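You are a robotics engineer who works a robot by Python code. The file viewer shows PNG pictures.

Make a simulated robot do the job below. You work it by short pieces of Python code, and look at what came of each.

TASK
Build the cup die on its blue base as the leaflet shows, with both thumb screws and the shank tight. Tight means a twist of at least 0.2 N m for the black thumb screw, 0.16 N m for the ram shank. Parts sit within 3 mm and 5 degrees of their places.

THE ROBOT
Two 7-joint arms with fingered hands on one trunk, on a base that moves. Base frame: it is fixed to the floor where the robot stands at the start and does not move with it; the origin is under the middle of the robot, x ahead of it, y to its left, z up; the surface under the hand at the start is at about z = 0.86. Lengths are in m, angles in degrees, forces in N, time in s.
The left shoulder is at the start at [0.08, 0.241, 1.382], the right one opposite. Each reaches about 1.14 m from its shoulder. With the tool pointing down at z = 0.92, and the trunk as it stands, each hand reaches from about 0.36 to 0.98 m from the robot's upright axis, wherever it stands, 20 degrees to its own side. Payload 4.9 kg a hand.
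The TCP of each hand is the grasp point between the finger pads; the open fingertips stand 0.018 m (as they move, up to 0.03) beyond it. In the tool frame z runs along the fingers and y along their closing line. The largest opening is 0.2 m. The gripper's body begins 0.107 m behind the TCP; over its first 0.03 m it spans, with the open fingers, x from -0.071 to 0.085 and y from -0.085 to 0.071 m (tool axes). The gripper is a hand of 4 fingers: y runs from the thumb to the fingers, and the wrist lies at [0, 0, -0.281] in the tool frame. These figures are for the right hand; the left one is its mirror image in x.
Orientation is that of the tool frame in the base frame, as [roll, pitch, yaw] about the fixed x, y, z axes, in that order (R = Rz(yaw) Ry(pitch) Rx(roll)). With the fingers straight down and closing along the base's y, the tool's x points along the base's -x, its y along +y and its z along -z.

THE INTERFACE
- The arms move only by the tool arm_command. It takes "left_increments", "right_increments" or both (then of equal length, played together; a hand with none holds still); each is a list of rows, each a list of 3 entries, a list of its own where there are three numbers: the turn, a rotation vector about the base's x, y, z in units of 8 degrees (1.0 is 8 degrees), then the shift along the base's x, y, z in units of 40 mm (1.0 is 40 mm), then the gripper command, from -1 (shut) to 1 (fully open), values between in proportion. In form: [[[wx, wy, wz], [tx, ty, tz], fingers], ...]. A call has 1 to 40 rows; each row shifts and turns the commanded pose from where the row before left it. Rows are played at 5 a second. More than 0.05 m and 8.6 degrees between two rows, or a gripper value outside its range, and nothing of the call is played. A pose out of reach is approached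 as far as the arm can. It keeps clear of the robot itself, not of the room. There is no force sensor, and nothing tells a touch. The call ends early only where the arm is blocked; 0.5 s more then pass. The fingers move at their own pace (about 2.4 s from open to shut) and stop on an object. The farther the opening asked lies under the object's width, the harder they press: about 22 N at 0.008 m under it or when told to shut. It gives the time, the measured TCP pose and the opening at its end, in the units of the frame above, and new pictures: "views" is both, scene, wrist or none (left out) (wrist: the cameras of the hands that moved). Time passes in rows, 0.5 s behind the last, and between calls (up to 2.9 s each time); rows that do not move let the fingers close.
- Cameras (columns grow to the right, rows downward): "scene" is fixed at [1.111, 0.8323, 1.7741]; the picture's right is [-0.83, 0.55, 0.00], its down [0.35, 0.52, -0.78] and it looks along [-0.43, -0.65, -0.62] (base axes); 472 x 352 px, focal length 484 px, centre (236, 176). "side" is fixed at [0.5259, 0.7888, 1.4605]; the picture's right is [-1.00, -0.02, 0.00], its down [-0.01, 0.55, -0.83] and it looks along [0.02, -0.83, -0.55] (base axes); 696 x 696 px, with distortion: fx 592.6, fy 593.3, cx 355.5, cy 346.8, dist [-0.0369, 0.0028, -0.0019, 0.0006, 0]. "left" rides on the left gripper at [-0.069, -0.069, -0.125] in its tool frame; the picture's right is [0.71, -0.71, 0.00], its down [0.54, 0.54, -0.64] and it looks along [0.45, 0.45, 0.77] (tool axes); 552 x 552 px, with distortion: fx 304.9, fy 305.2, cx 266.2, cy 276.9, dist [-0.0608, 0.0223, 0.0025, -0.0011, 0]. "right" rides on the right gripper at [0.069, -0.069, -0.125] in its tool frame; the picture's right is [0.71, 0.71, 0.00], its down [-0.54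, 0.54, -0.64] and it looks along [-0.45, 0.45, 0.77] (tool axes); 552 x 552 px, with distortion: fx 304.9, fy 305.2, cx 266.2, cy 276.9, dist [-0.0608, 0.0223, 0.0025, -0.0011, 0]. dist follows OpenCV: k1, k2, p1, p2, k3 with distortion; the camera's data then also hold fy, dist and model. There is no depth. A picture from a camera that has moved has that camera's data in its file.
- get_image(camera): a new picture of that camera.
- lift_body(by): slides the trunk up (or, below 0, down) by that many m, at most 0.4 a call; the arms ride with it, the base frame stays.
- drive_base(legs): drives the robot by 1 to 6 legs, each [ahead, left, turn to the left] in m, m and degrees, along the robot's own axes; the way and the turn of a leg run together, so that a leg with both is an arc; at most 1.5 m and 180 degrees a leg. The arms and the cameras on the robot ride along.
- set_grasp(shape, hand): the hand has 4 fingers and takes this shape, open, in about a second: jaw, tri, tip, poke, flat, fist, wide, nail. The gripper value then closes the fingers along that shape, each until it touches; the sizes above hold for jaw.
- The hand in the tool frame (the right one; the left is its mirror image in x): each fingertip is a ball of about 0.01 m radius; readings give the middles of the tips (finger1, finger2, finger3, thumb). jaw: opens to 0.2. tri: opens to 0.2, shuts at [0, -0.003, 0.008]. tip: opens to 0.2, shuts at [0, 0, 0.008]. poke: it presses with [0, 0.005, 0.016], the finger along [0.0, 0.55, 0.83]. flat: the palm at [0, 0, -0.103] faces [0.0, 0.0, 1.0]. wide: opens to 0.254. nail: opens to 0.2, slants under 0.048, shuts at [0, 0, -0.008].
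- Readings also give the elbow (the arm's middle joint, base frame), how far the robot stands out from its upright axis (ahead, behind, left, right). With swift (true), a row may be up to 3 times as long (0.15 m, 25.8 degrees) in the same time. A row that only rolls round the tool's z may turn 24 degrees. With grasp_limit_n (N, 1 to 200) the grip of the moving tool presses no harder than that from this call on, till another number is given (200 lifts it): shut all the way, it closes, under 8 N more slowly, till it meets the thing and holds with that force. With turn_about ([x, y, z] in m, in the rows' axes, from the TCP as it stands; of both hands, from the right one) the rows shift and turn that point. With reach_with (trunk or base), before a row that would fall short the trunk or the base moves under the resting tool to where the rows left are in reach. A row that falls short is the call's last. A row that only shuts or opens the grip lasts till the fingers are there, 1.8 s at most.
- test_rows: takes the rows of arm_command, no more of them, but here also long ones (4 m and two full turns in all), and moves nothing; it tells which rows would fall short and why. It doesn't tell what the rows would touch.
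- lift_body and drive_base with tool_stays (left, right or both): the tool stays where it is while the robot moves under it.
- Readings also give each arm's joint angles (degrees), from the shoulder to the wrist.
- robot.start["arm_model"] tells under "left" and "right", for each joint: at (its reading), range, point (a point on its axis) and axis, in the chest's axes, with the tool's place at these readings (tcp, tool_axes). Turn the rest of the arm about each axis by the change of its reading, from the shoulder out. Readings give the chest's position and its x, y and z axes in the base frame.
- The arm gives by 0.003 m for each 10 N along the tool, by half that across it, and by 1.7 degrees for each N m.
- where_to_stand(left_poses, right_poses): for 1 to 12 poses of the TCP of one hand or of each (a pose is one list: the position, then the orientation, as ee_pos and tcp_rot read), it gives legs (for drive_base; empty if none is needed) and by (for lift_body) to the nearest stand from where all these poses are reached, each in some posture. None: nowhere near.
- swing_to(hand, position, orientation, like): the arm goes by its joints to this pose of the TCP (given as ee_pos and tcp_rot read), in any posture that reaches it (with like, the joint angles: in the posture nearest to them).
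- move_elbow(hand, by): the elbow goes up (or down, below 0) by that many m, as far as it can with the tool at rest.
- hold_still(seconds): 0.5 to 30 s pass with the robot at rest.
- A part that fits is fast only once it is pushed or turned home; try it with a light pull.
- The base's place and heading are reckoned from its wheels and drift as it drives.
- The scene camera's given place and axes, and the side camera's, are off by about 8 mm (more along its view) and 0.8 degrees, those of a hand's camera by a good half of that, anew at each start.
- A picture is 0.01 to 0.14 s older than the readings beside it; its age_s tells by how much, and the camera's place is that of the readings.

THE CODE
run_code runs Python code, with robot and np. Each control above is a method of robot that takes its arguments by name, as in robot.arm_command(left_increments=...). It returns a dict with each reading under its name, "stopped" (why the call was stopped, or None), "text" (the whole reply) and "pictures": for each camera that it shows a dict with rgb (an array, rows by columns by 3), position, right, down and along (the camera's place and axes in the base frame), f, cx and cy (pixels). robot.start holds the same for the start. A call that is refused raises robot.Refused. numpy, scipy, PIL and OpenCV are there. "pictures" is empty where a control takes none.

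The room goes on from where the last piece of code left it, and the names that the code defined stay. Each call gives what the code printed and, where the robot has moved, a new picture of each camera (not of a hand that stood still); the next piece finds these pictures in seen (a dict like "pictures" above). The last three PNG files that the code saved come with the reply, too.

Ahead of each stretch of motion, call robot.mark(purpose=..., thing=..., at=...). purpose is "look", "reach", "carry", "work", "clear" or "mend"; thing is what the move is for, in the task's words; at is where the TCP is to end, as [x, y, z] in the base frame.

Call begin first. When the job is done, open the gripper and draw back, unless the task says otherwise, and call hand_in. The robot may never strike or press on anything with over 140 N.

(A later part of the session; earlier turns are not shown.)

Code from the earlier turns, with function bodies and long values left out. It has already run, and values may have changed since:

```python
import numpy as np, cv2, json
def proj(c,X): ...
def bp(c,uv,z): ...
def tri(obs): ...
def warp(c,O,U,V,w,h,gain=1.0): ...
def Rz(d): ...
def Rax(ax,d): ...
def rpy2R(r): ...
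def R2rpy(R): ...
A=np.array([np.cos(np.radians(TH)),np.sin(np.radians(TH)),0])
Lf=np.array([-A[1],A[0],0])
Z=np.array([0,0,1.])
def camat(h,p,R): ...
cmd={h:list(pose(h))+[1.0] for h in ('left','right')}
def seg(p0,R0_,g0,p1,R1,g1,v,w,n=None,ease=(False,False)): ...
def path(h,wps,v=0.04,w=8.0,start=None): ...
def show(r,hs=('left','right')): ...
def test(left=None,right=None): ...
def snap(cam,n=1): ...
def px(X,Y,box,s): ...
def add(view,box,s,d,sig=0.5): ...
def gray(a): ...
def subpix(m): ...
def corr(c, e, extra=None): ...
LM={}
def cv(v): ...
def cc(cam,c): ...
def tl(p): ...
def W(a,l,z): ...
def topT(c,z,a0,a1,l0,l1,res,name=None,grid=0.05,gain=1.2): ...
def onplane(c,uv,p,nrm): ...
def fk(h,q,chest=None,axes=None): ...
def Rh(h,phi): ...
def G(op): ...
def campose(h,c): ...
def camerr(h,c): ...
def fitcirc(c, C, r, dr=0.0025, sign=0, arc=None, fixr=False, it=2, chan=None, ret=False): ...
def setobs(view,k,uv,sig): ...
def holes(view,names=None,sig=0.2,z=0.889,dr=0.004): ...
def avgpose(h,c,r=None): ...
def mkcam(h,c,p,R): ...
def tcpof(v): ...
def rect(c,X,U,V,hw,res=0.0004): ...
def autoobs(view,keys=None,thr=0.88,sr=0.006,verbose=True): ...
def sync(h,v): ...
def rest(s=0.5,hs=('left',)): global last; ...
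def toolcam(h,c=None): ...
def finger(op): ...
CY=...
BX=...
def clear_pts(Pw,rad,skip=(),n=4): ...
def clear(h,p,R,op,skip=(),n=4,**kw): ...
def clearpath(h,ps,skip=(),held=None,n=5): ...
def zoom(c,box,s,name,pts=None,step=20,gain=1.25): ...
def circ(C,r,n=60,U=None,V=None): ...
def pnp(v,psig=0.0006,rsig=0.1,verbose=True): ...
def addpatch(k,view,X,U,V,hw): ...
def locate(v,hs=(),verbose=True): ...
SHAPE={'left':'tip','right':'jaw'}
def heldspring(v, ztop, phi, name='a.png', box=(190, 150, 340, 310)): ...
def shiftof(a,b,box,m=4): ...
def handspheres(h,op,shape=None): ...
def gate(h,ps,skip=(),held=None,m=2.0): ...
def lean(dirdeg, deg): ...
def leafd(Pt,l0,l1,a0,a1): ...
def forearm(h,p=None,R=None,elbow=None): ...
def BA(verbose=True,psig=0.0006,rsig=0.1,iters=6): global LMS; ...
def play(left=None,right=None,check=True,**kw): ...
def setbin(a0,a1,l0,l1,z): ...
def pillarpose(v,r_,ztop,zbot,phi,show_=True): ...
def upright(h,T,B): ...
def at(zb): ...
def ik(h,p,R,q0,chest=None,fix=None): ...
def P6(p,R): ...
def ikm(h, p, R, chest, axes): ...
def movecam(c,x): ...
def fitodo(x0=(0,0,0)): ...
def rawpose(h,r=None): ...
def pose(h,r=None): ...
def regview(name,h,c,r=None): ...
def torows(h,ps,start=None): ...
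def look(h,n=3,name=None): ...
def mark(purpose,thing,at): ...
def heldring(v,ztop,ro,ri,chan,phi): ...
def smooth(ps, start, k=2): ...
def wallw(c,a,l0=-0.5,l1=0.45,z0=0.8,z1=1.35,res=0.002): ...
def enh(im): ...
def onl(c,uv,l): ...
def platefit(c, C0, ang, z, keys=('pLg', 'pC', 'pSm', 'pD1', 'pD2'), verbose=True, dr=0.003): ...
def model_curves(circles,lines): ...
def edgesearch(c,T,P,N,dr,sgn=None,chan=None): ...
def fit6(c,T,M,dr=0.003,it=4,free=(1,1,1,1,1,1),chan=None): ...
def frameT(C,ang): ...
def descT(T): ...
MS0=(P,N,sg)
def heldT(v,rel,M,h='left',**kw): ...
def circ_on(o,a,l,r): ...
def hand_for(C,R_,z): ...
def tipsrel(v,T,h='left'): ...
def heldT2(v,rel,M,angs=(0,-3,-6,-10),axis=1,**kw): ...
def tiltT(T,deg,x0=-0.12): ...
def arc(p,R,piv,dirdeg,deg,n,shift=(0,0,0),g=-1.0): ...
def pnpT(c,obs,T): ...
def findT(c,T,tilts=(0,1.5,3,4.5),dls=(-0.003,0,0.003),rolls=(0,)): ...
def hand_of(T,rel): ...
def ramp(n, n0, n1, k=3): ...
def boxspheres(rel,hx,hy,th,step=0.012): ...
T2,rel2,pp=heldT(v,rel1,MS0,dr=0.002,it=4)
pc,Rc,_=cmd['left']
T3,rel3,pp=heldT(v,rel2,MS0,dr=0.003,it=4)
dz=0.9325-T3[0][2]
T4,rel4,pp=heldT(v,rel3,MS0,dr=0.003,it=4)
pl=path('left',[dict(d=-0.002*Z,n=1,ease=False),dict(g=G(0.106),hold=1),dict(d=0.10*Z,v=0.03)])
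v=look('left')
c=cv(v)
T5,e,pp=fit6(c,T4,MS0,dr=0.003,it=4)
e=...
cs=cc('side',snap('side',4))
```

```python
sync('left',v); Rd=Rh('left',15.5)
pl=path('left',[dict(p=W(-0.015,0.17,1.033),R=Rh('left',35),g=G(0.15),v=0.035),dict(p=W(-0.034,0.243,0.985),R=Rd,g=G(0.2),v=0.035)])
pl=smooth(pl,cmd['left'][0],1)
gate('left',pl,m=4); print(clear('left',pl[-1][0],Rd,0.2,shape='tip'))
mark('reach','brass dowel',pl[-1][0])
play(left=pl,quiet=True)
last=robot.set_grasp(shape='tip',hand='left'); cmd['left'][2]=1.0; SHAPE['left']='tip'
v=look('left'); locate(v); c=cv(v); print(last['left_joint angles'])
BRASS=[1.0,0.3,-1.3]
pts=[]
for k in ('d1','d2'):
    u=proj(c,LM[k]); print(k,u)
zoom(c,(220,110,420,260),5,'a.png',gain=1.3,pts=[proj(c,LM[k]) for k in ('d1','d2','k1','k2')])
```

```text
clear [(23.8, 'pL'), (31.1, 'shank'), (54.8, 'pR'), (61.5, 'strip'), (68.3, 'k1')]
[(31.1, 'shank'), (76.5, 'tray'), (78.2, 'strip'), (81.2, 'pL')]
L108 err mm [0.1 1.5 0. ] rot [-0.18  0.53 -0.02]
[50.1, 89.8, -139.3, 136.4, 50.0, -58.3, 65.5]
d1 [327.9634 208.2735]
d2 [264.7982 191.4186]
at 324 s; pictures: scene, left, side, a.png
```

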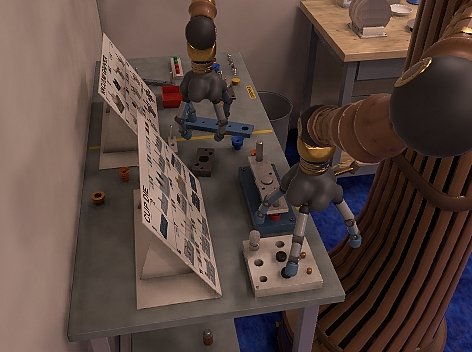

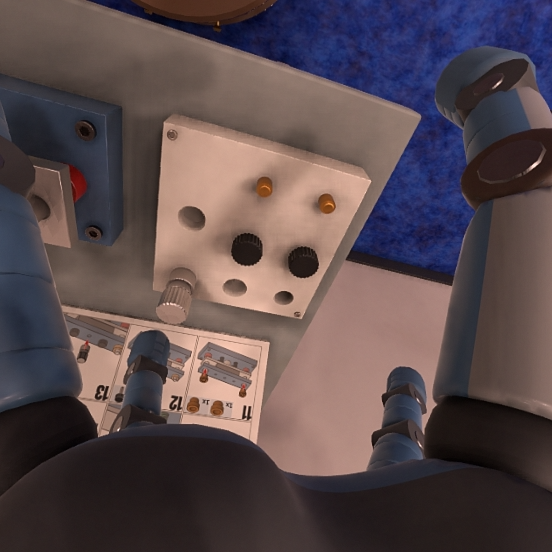

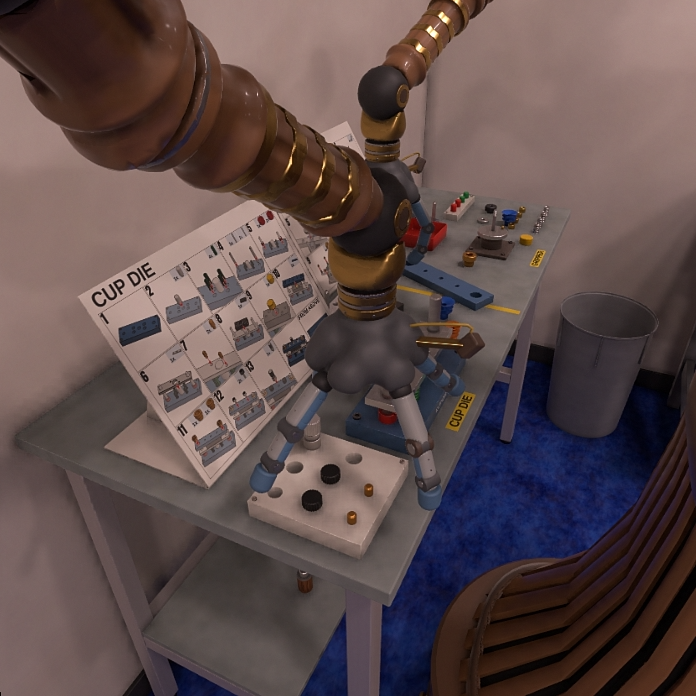

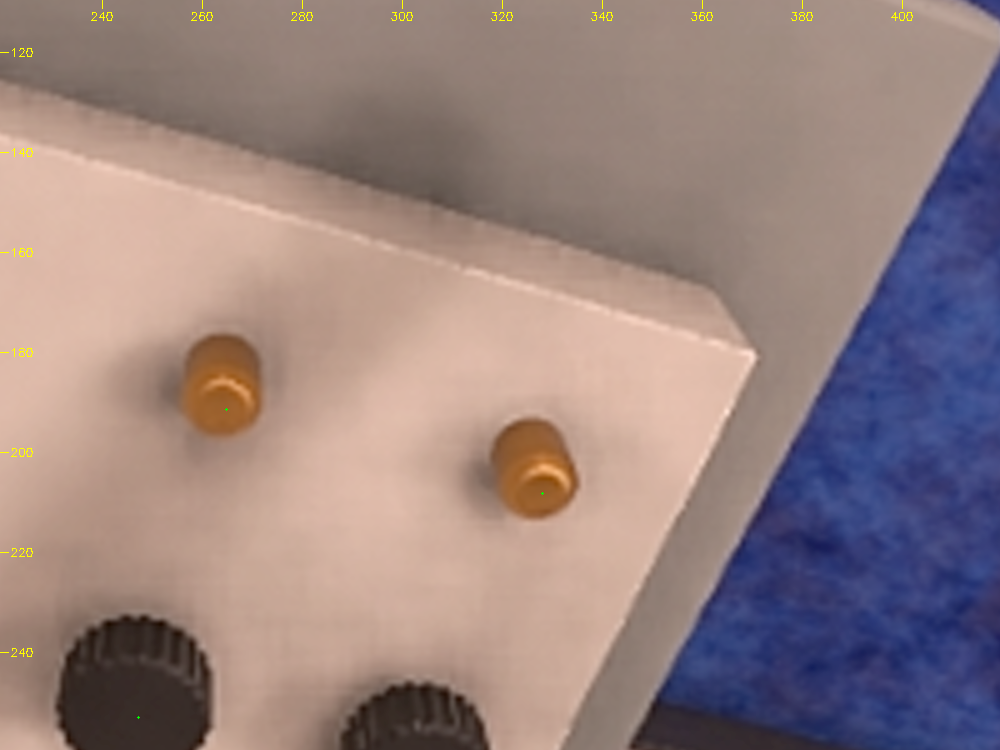

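```python
def dowelfit(c,C0,zb,phi,ret=False):
    Cb=C0.copy(); Cb[2]=zb
    B,r_,e,pp=fitcirc(c,Cb,0.006,0.002,arc=(phi+95,phi+265),chan=[1,0,-1],sign=-1,fixr=True,it=3,ret=True)
    return (B,e,pp) if ret else B
for k in ('d2','d1'):
    B,e,pp=dowelfit(c,LM[k],0.8905,15.5,True); print(k,tl(B),e)
D=dowelfit(c,LM['d2'],0.8905,15.5)
sync('left',v)
pl=path('left',[dict(g=G(0.10),hold=1),dict(p=[*D[:2],0.928],R=Rd,g=G(0.026),n=4)])
gate('left',pl,m=2,skip=('d2',)); print(clear('left',np.array([*D[:2],0.909]),Rd,0.012,skip=('d2',)))
mark('reach','brass dowel',pl[-1][0])
play(left=pl,quiet=True)
v=look('left'); locate(v); c=cv(v); p,R=tcpof(v); print(last['left_opening'],last['left_fingertips'])
B,e,pp=dowelfit(c,D,0.8905,15.5,True); print(tl(B),e)
Tp,r_,e,pp2=fitcirc(c,np.array([*B[:2],0.902]),0.006,0.002,arc=(15-70,15+70),chan=[1,0,-1],sign=-1,fixr=True,it=3,ret=True); print('top',tl(Tp),e)
zoom(c,(200,170,330,300),7,'a.png',gain=1.3,pts=list(pp)+list(pp2))
```

```text
d2 [-0.0355  0.2439  0.8905] 0.00014538892784910333
d1 [-0.0355  0.2937  0.8905] 0.00024102710383044364
clear [(18.2, 'k2'), (19.5, 'tray'), (31.4, 'd1'), (45.3, 'shank'), (49.0, 'table')]
[(0.5, 'tray'), (13.9, 'k2'), (25.2, 'k1'), (27.9, 'd1')]
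L109 err mm [ 0.2 -1.4 -0. ] rot [-0.07 -0.13  0.01]
0.0303 [[-0.1441, -0.0001, -0.0122], [-0.0002, 0.0193, 0.005], [0.1431, 0.0, -0.0107], [-0.0001, -0.0207, 0.0057]]
[-0.0346  0.2433  0.8905] 0.00017143701499742862
top [-0.0357  0.243   0.902 ] 9.992580392661357e-05
at 328 s; pictures: scene, left, side, a.png
```

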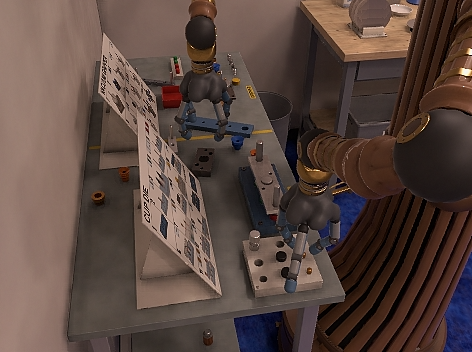

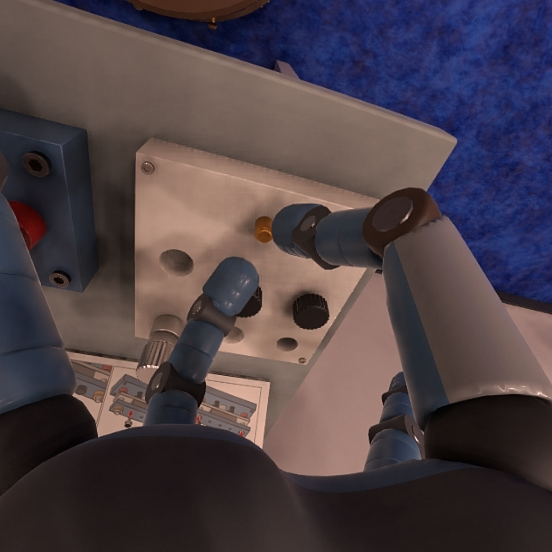

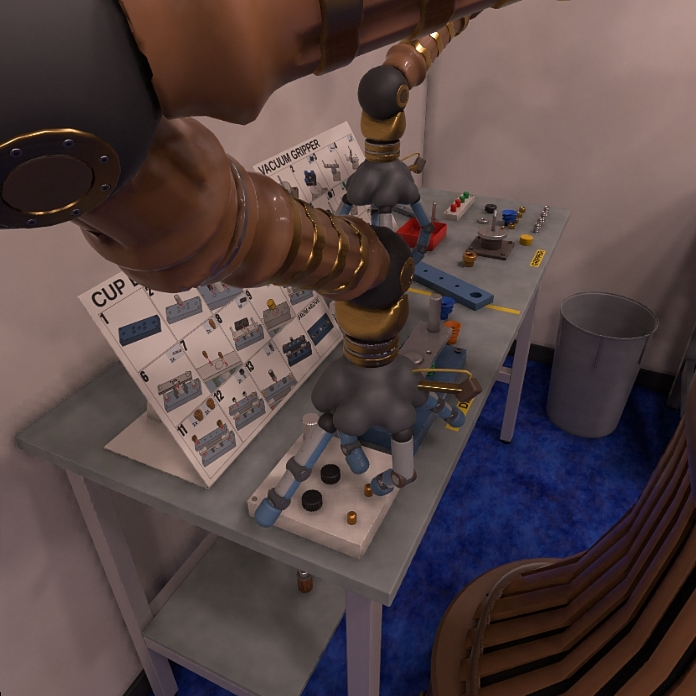

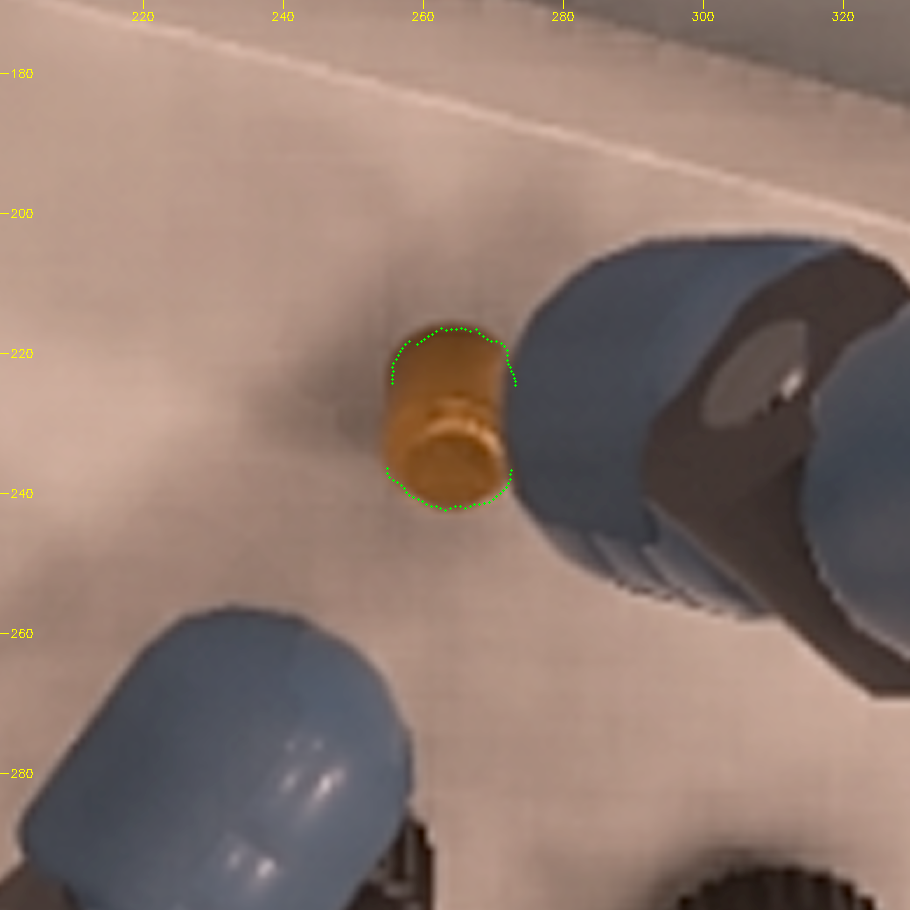

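```python
last=robot.hold_still(seconds=0.5)
v=look('left'); c=cv(v); p,R=tcpof(v); print(last['left_opening'],last['left_fingertips'],tl(p))
B,e,pp=dowelfit(c,D,0.8905,15.5,True); print(tl(B),e)
for z in (0.900,0.9015,0.903):
    Tp,r_,e,pp2=fitcirc(c,np.array([*B[:2],z]),0.006,0.002,arc=(15-70,15+70),chan=[1,0,-1],sign=-1,fixr=True,it=3,ret=True); print('top',tl(Tp),e)
# tray top in this view, from its two screw heads and corner
for k in ('tf','t_fr','t_fl','t_bl','tb'): print(k,np.round(proj(c,LM[k]),1))
zoom(c,(120,120,340,340),4,'a.png',gain=1.3,pts=[proj(c,LM[k]) for k in ('tf','t_fr')])
```

```text
L110 err mm [ 0.2 -1.2  0.1] rot [-0.11 -0.17  0.01]
0.0272 [[-0.1449, 0.0005, -0.0128], [0.0002, 0.0168, 0.0058], [0.1401, -0.0001, -0.0075], [0.0001, -0.0187, 0.0056]] [-0.0353  0.2427  0.9281]
[-0.0345  0.2433  0.8905] 0.00011818952909182991
top [-0.0343  0.2433  0.9   ] 9.639347726083693e-05
top [-0.0353  0.2431  0.9015] 8.239812303679838e-05
top [-0.0363  0.2428  0.903 ] 7.656045237731338e-05
tf [148.9 166.7]
t_fr [137.4 150.8]
t_fl [398.2 218.9]
t_bl [307.3 363.3]
tb [303.1 359.4]
at 329 s; pictures: scene, left, side, a.png
```

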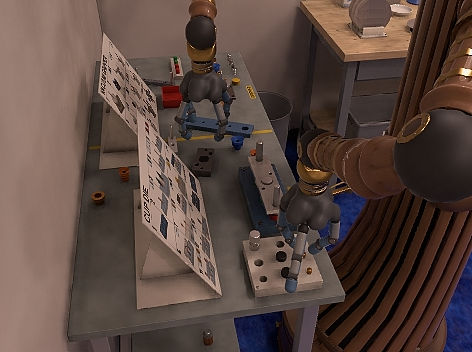

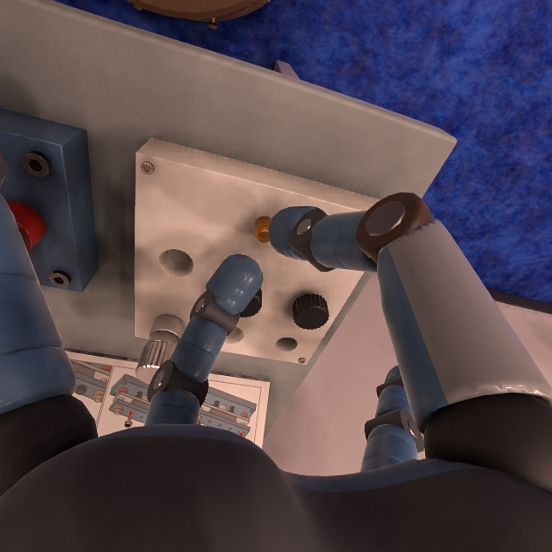

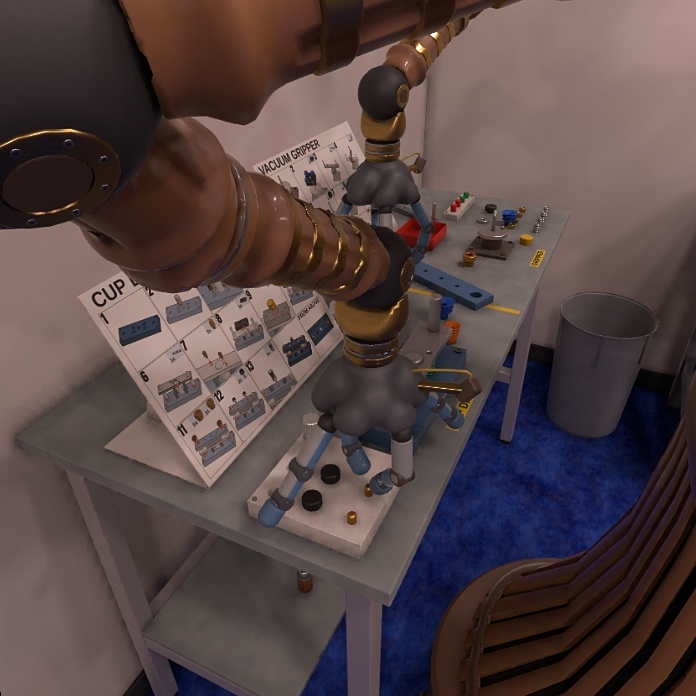

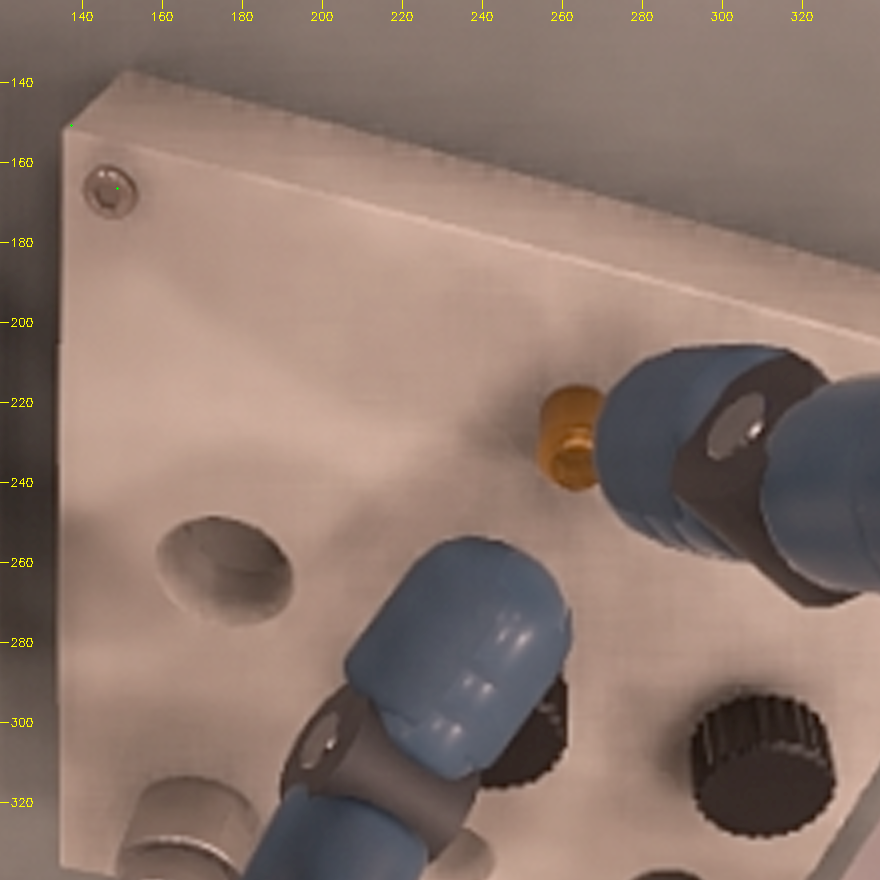

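```python
v=look('left'); c=cv(v); p,R=tcpof(v); sync('left',v)
B,e,pp=dowelfit(c,D,0.8905,15.5,True); D=B-0.0004*A; print(tl(D),e)
pl=path('left',[dict(p=[*D[:2],0.915],R=Rd,g=G(0.03),n=2,ease=False),dict(p=[*D[:2],0.9078],n=2,ease=False)])
mark('reach','brass dowel',pl[-1][0])
play(left=pl,quiet=True)
v=look('left'); c=cv(v); p,R=tcpof(v); print(last['left_opening'],last['left_fingertips'],tl(p))
B,e,pp=dowelfit(c,D,0.8905,15.5,True); print(tl(B),e,'in tool',np.round(R.T@(B-p)*1000,1))
zoom(c,(200,190,330,320),7,'a.png',gain=1.3,pts=list(pp))
cs=cc('side',snap('side',4)); u=proj(cs,D); zoom(cs,(int(u[0]-45),int(u[1]-55),int(u[0]+45),int(u[1]+25)),9,'b.png',step=10)
```

```text
L111 err mm [ 0.2 -1.2  0.1] rot [-0.11 -0.17  0.01]
[-0.0349  0.2434  0.8905] 0.00016553764710843964
L112 err mm [-1.1 -0.8  0.2] rot [-0.03 -0.17  0.01]
0.0287 [[-0.1449, 0.0005, -0.0128], [-0.0001, 0.0245, 0.008], [0.1459, 0.0003, -0.0133], [0.0003, -0.0251, 0.0085]] [-0.0361  0.2426  0.908 ]
[-0.0364  0.2433  0.8905] 0.0001424478592634005 in tool [ 0.4 -0.7 17.5]
at 330 s; pictures: scene, left, side, a.png, b.png
```

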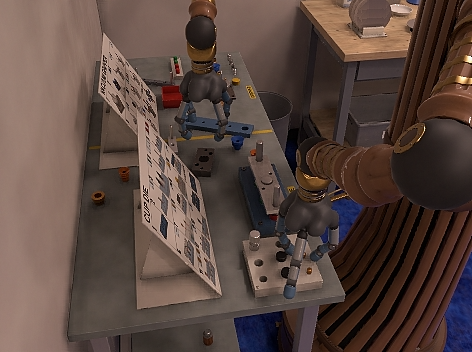

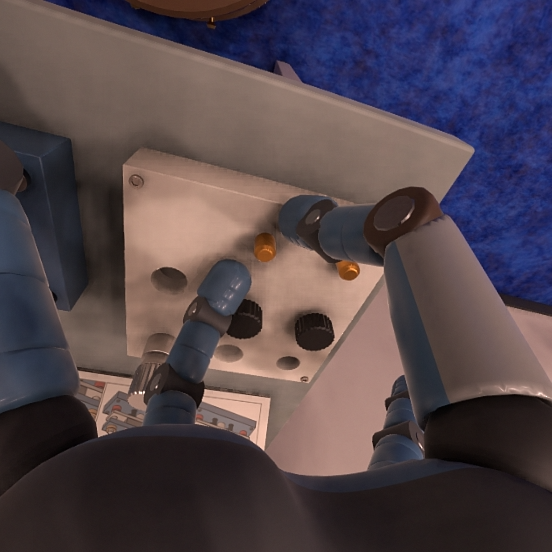

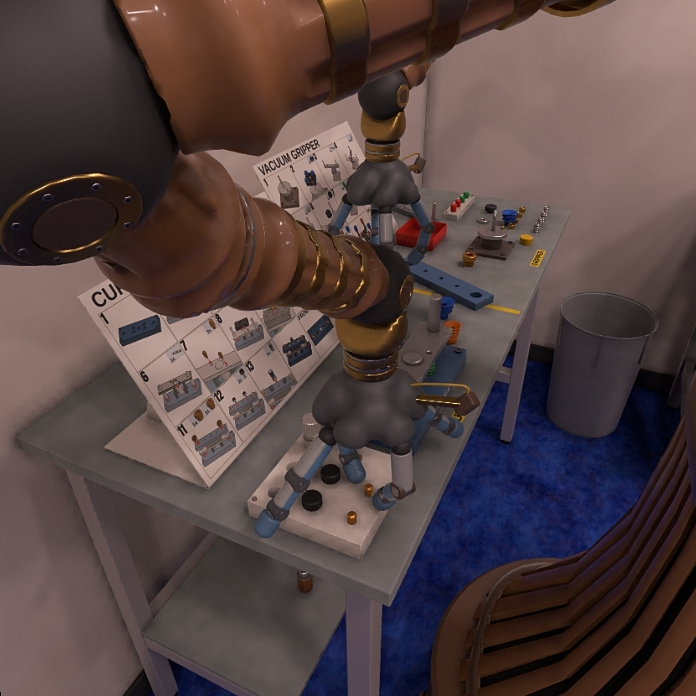

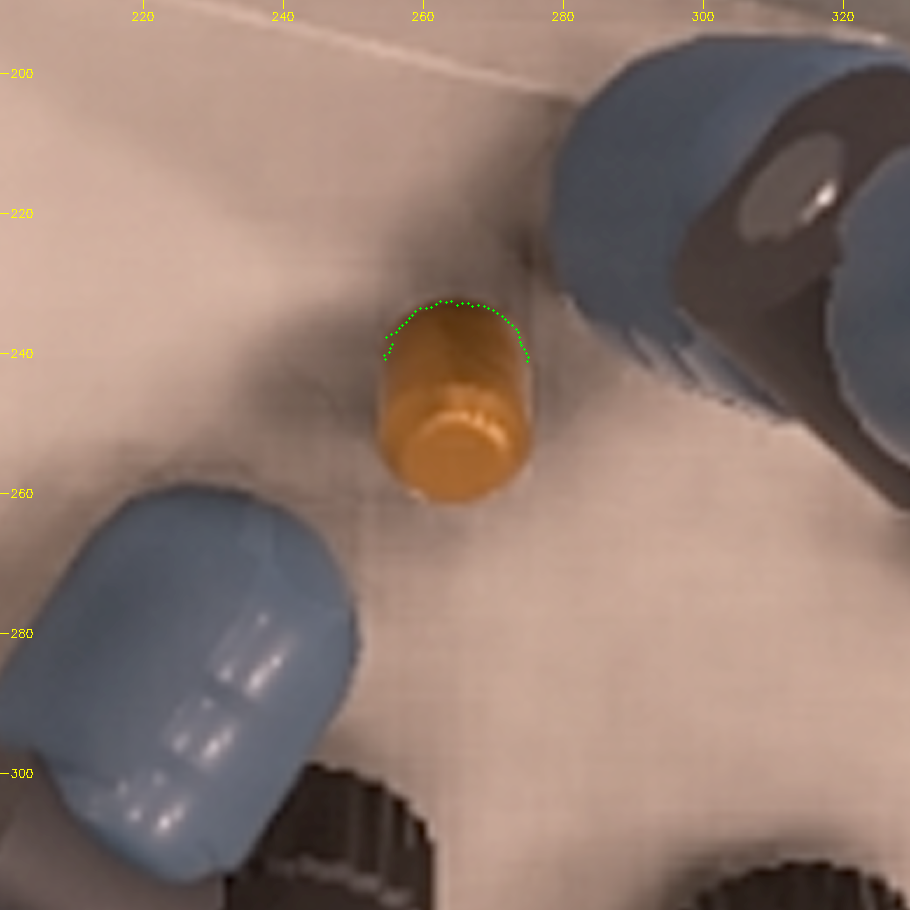

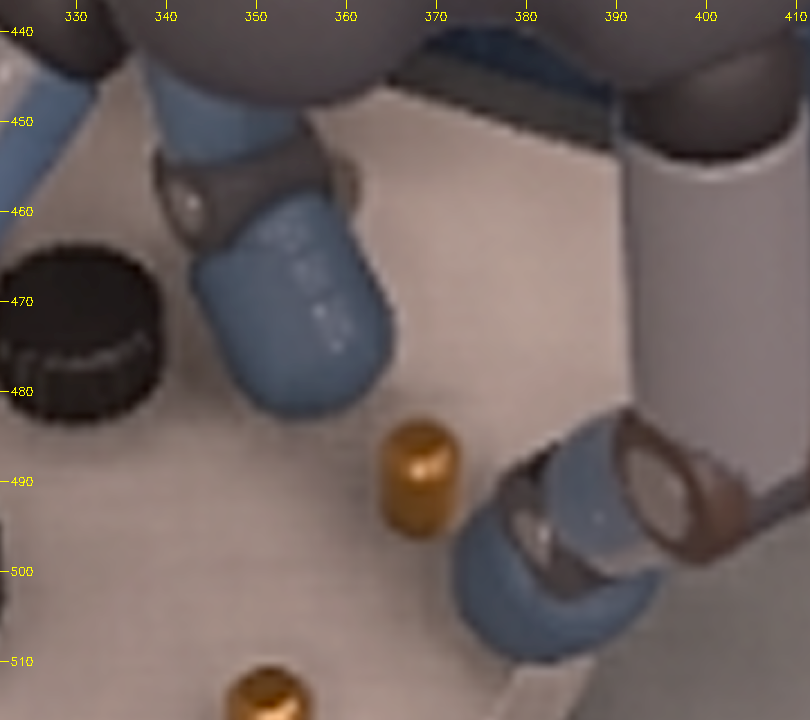

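```python
pc=cmd['left'][0]
pl=path('left',[dict(d=-0.0006*Z+0.0004*Lf,g=G(0.018),n=1,ease=False)])
pl+=[(pl[-1][0],Rd,-1.0)]*2
mark('reach','brass dowel',pl[-1][0])
play(left=pl,quiet=True,grasp_limit_n=8)
v=look('left'); c=cv(v); p,R=tcpof(v); print(last['left_opening'],last['left_fingertips'],tl(p))
zoom(c,(200,190,330,320),7,'b.png',gain=1.3)
pl=path('left',[dict(d=0.012*Z,v=0.005,ease=False),dict(d=0.018*Z,v=0.012,ease=False)])
mark('carry','brass dowel',pl[-1][0])
play(left=pl,quiet=True)
v=look('left'); c=cv(v); p,R=tcpof(v); print(last['left_opening'],last['left_fingertips'],tl(p))
zoom(c,(200,190,330,320),7,'a.png',gain=1.3)
cs=cc('side',snap('side',4)); u=proj(cs,p); zoom(cs,(int(u[0]-45),int(u[1]-25),int(u[0]+45),int(u[1]+55)),9,'c.png',step=10)
```

```text
L113 err mm [-0.   0.  -1.3] rot [-0.04 -0.18 -0.  ]
0.019 [[-0.1245, 0.0001, 0.0022], [0.0006, 0.0133, 0.0052], [0.1252, -0.0003, 0.0021], [-0.0001, -0.0149, 0.0053]] [-0.035   0.2438  0.9059]
L114 err mm [-0.6  0.5 -2.1] rot [-0.1  -0.15  0.03]
0.0176 [[-0.1159, 0.0001, 0.006], [0.0006, 0.0133, 0.0052], [0.1212, -0.0001, 0.005], [0.0005, -0.0139, 0.0056]] [-0.0356  0.2443  0.9351]
at 333 s; pictures: scene, left, side, b.png, a.png, c.png
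```

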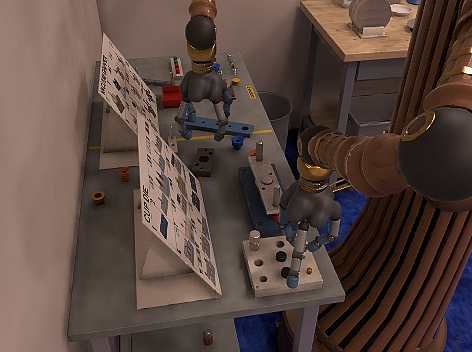

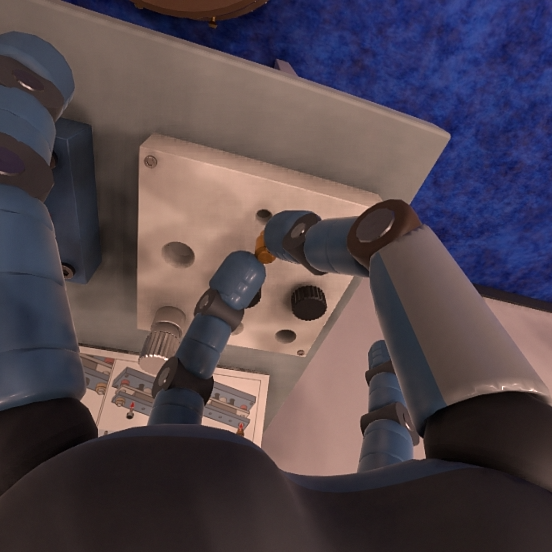

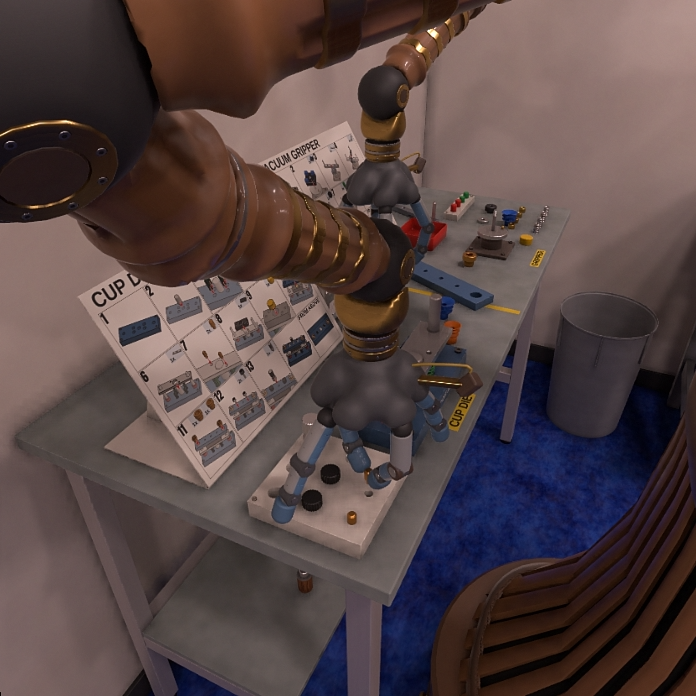

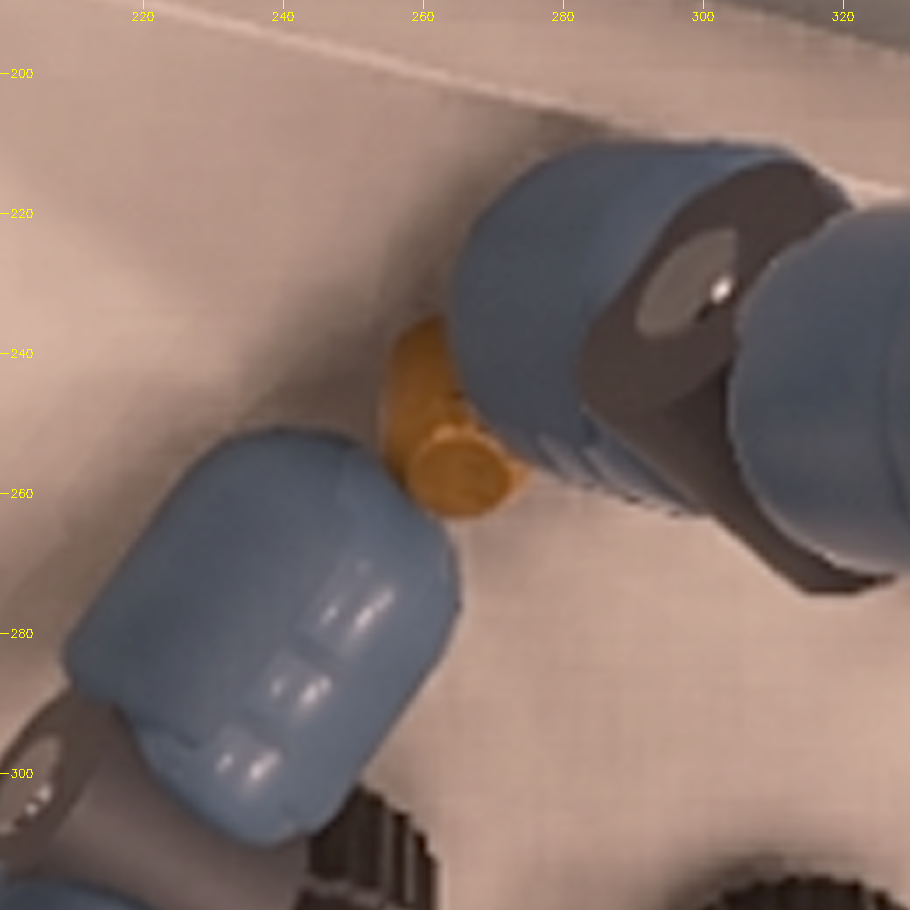

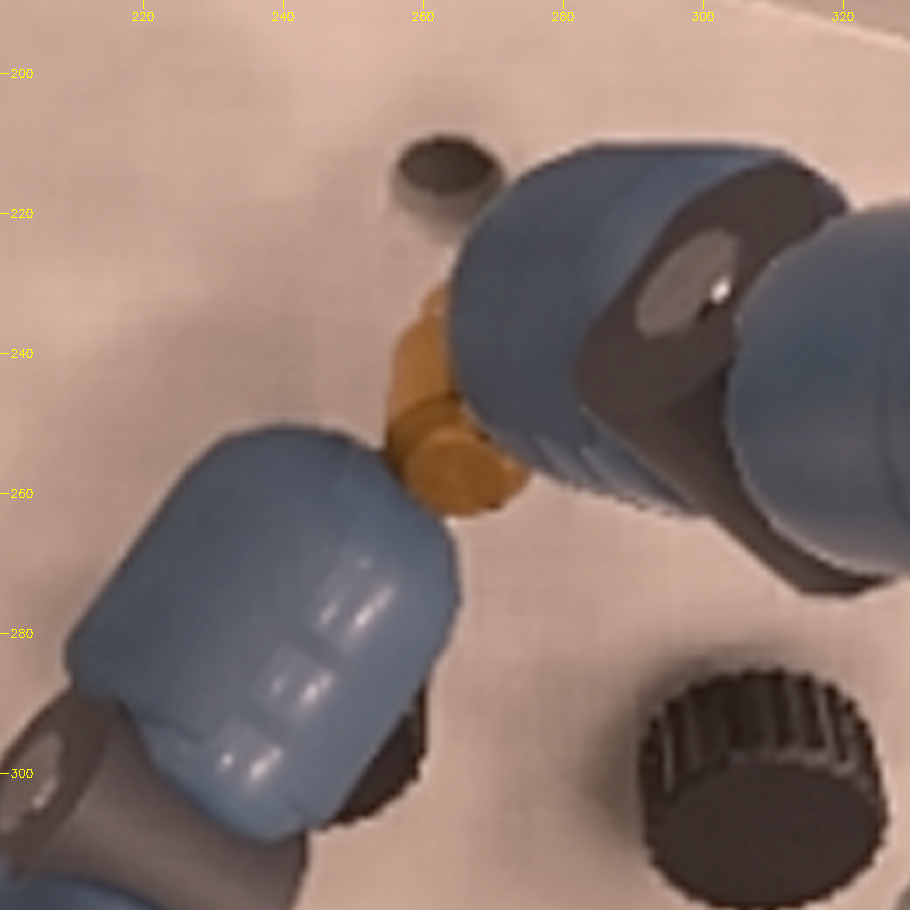

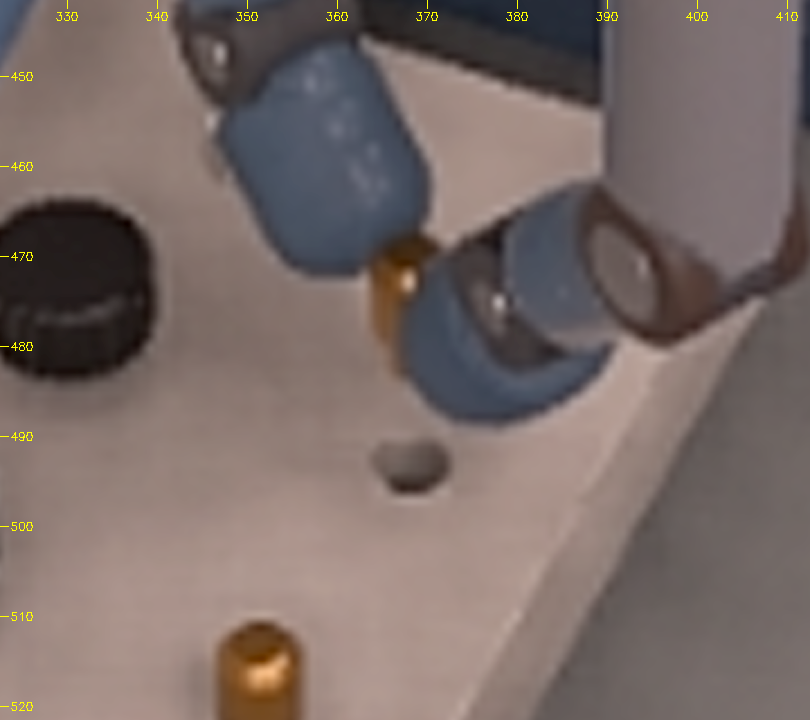

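```python
def intool(v,uv,zt):
    c=cv(v); p,R=tcpof(v); P0=bp(c,uv,p[2]-0.05); P1=bp(c,uv,p[2]+0.05); a0=R.T@(P0-p); a1=R.T@(P1-p); t=(zt-a0[2])/(a1[2]-a0[2]); return a0+t*(a1-a0)
Hh,r_,e=fitcirc(c,np.array([*D[:2],0.890]),0.0052,0.0015,sign=1,arc=(150,330),it=3); p113,R113=tcpof('L113'); print('tray hole',tl(Hh),r_,'in tool at pick',np.round(R113.T@(Hh-p113)*1000,1))
for zt in (0.002,0.003,0.004): print(np.round(intool(v,(265,257.3),zt)*1000,1))
sync('left',v); H=LM['hD1']
held=np.array([[0,0,0.012,0.007],[0,0,0.02,0.006]])
pl=path('left',[dict(p=W(-0.025,0.19,1.025),v=0.035),dict(p=W(0.0,0.12,1.036),v=0.035),dict(p=W(0.018,0.035,1.03),v=0.035),dict(p=[*H[:2],0.968],v=0.025)])
pl=smooth(pl,cmd['left'][0],1)
CY.pop('d2',None)
gate('left',pl,held=held,m=3); print(clear('left',np.array([*H[:2],0.95]),Rd,0.012))
mark('carry','brass dowel',pl[-1][0])
play(left=pl,quiet=True)
v=look('left'); c=cv(v); p,R=tcpof(v); print(last['left_opening'],last['left_fingertips'],tl(p))
zoom(c,(200,170,330,300),7,'a.png',gain=1.3,pts=[proj(c,H)])
cs=cc('side',snap('side',4)); u=proj(cs,p); zoom(cs,(int(u[0]-45),int(u[1]-25),int(u[0]+45),int(u[1]+55)),9,'c.png',step=10)
```

```text
tray hole [-0.037   0.2436  0.89  ] 0.004799654791852667 in tool at pick [-1.2 -1.7 15.9]
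[ 0.1 -1.3  2. ]
[ 0.6 -0.8  3. ]
[ 1.1 -0.2  4. ]
clear [(8.5, 'strip'), (10.1, 'pL'), (15.8, 'punch'), (18.0, 'sp_bl'), (25.3, 'tray')]
[(-2.0, 'strip'), (8.2, 'sp_bl'), (10.5, 'sp_fl'), (12.5, 'punch')]
L115 err mm [-0.7 -0.7  0.2] rot [ 0.3  -0.02  0.01]
0.018 [[-0.1159, 0.0001, 0.006], [0.0006, 0.0133, 0.0052], [0.1212, -0.0001, 0.005], [0.0005, -0.0139, 0.0056]] [0.0155 0.029  0.9682]
at 338 s; pictures: scene, left, side, a.png, c.png
```

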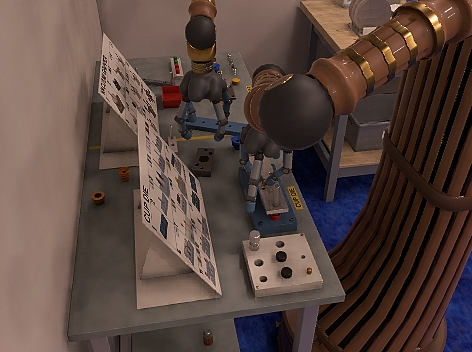

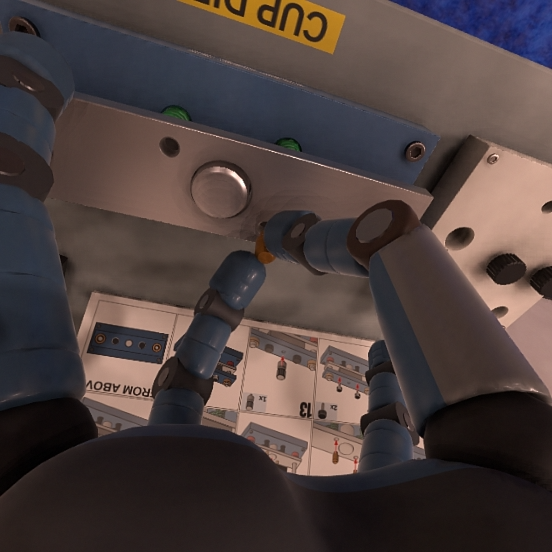

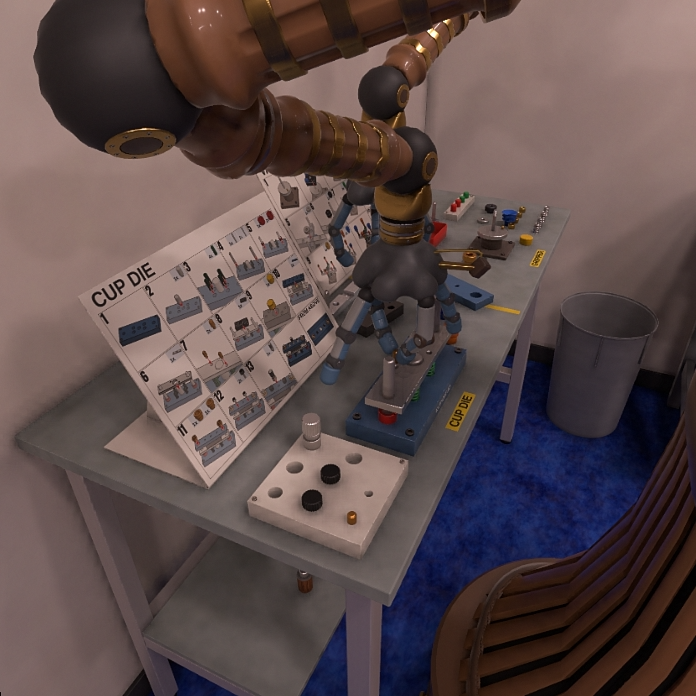

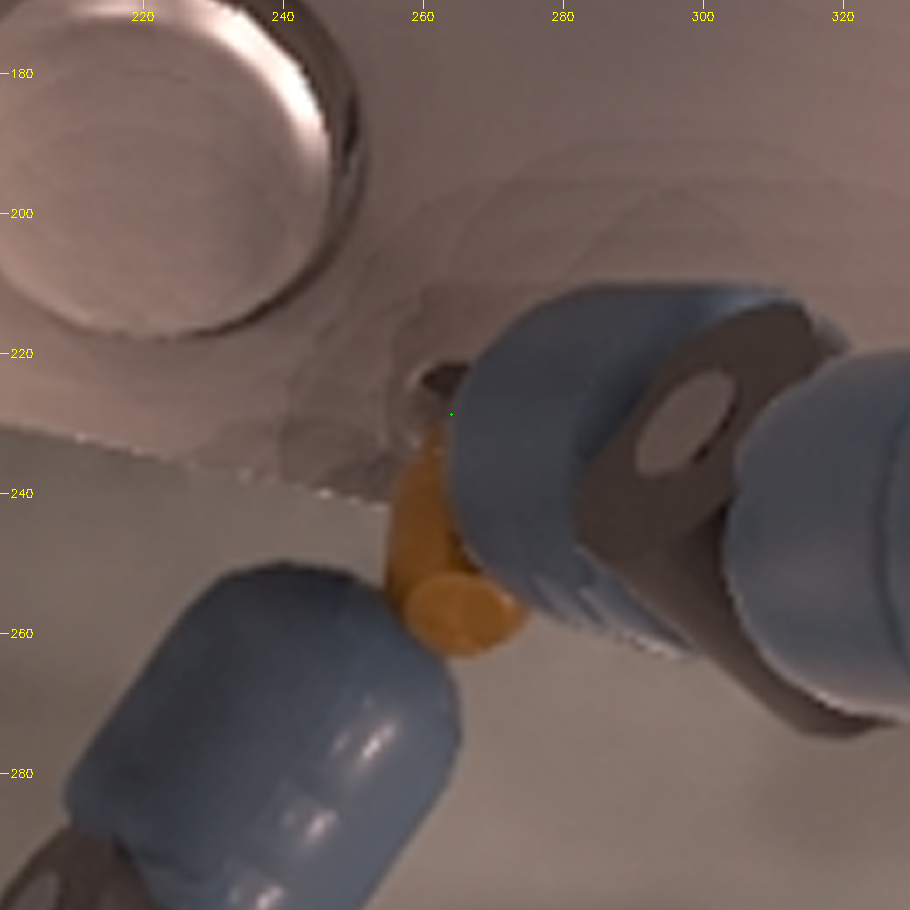

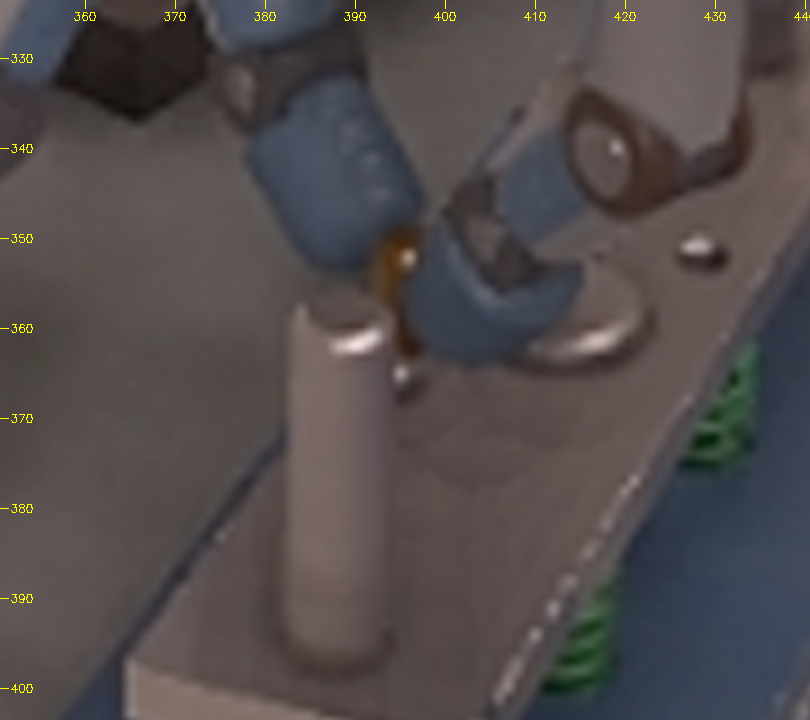

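```python
locate(v); c=cv(v); p,R=tcpof(v)
H2,r2,e=fitcirc(c,LM['hD2'],0.0052,0.002,sign=1,it=3); print('hD2',tl(H2),r2,e)
H1,r_,e,pp=fitcirc(c,LM['hD1'],0.0052,0.0015,sign=1,arc=(195,300),fixr=True,it=3,ret=True); print('hD1',tl(H1),e,'from hD2',tl(H2+LM['hD1']-LM['hD2']))
Pc,r_,e=fitcirc(c,W(-0.0008,-0.0005,0.9345),0.0172,0.002,sign=1,arc=(110,280),it=3); print('centre',tl(Pc),r_,e)
zoom(c,(240,205,290,255),16,'a.png',gain=1.8,pts=list(pp),step=10)
```

```text
L115 n 2 rms 0.07 VE [ 0.1 -0.3  0.3] [-0.04 -0.06 -0.03] tcp [0.0159 0.0288 0.9686] vs cmd [-0.3 -1.   0.6]
hD2 [-0.0172 -0.03    0.934 ] 0.005046372974605685 9.392767336967775e-05
hD1 [0.0165 0.0306 0.9349] 9.079164209401577e-05 from hD2 [0.0168 0.03   0.9349]
centre [-0.0005 -0.0001  0.9345] 0.01738027349646764 5.566788690407392e-05
at 338 s; pictures: a.png
```

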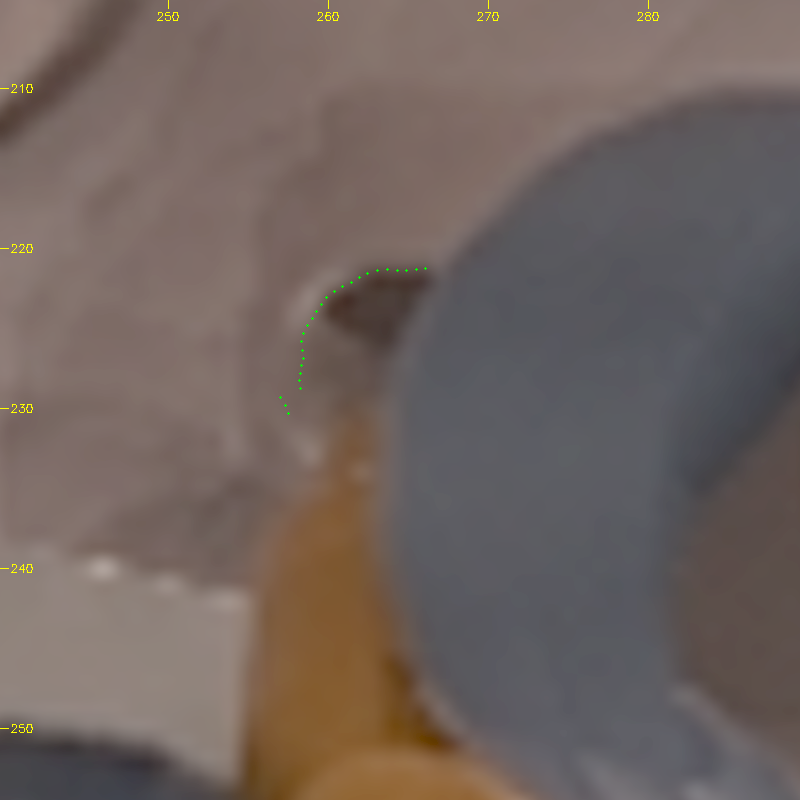

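```python
sync('left',v); H=W(0.0166,0.0302,0.9345); doff=np.array([0.0005,-0.0005,0]); tg=H-Rd@doff
pl=path('left',[dict(p=[*tg[:2],0.9605],R=Rd,n=2,ease=False),dict(p=[*tg[:2],0.9502],v=0.003,ease=False)])
mark('carry','brass dowel',pl[-1][0])
play(left=pl,quiet=True)
v=look('left'); locate(v); c=cv(v); p,R=tcpof(v); print(last['left_opening'],last['left_fingertips'],tl(p))
zoom(c,(220,200,310,290),10,'a.png',gain=1.5,pts=[proj(c,H)],step=10)
cs=cc('side',snap('side',4)); u=proj(cs,p); zoom(cs,(int(u[0]-45),int(u[1]-25),int(u[0]+45),int(u[1]+55)),9,'c.png',step=10)
```

```text
L116 err mm [ 0.4 -0.1  1.9] rot [ 0.18 -0.1   0.01]
L116 n 2 rms 0.08 VE [-0.   0.1  0.2] [ 0.01 -0.03  0.03] tcp [0.0172 0.0296 0.9524] vs cmd [0.4 0.1 2.2]
0.0178 [[-0.1159, 0.0001, 0.006], [0.0006, 0.0133, 0.0052], [0.1212, -0.0001, 0.005], [0.0005, -0.0139, 0.0056]] [0.0172 0.0296 0.9524]
at 339 s; pictures: scene, left, side, a.png, c.png
```

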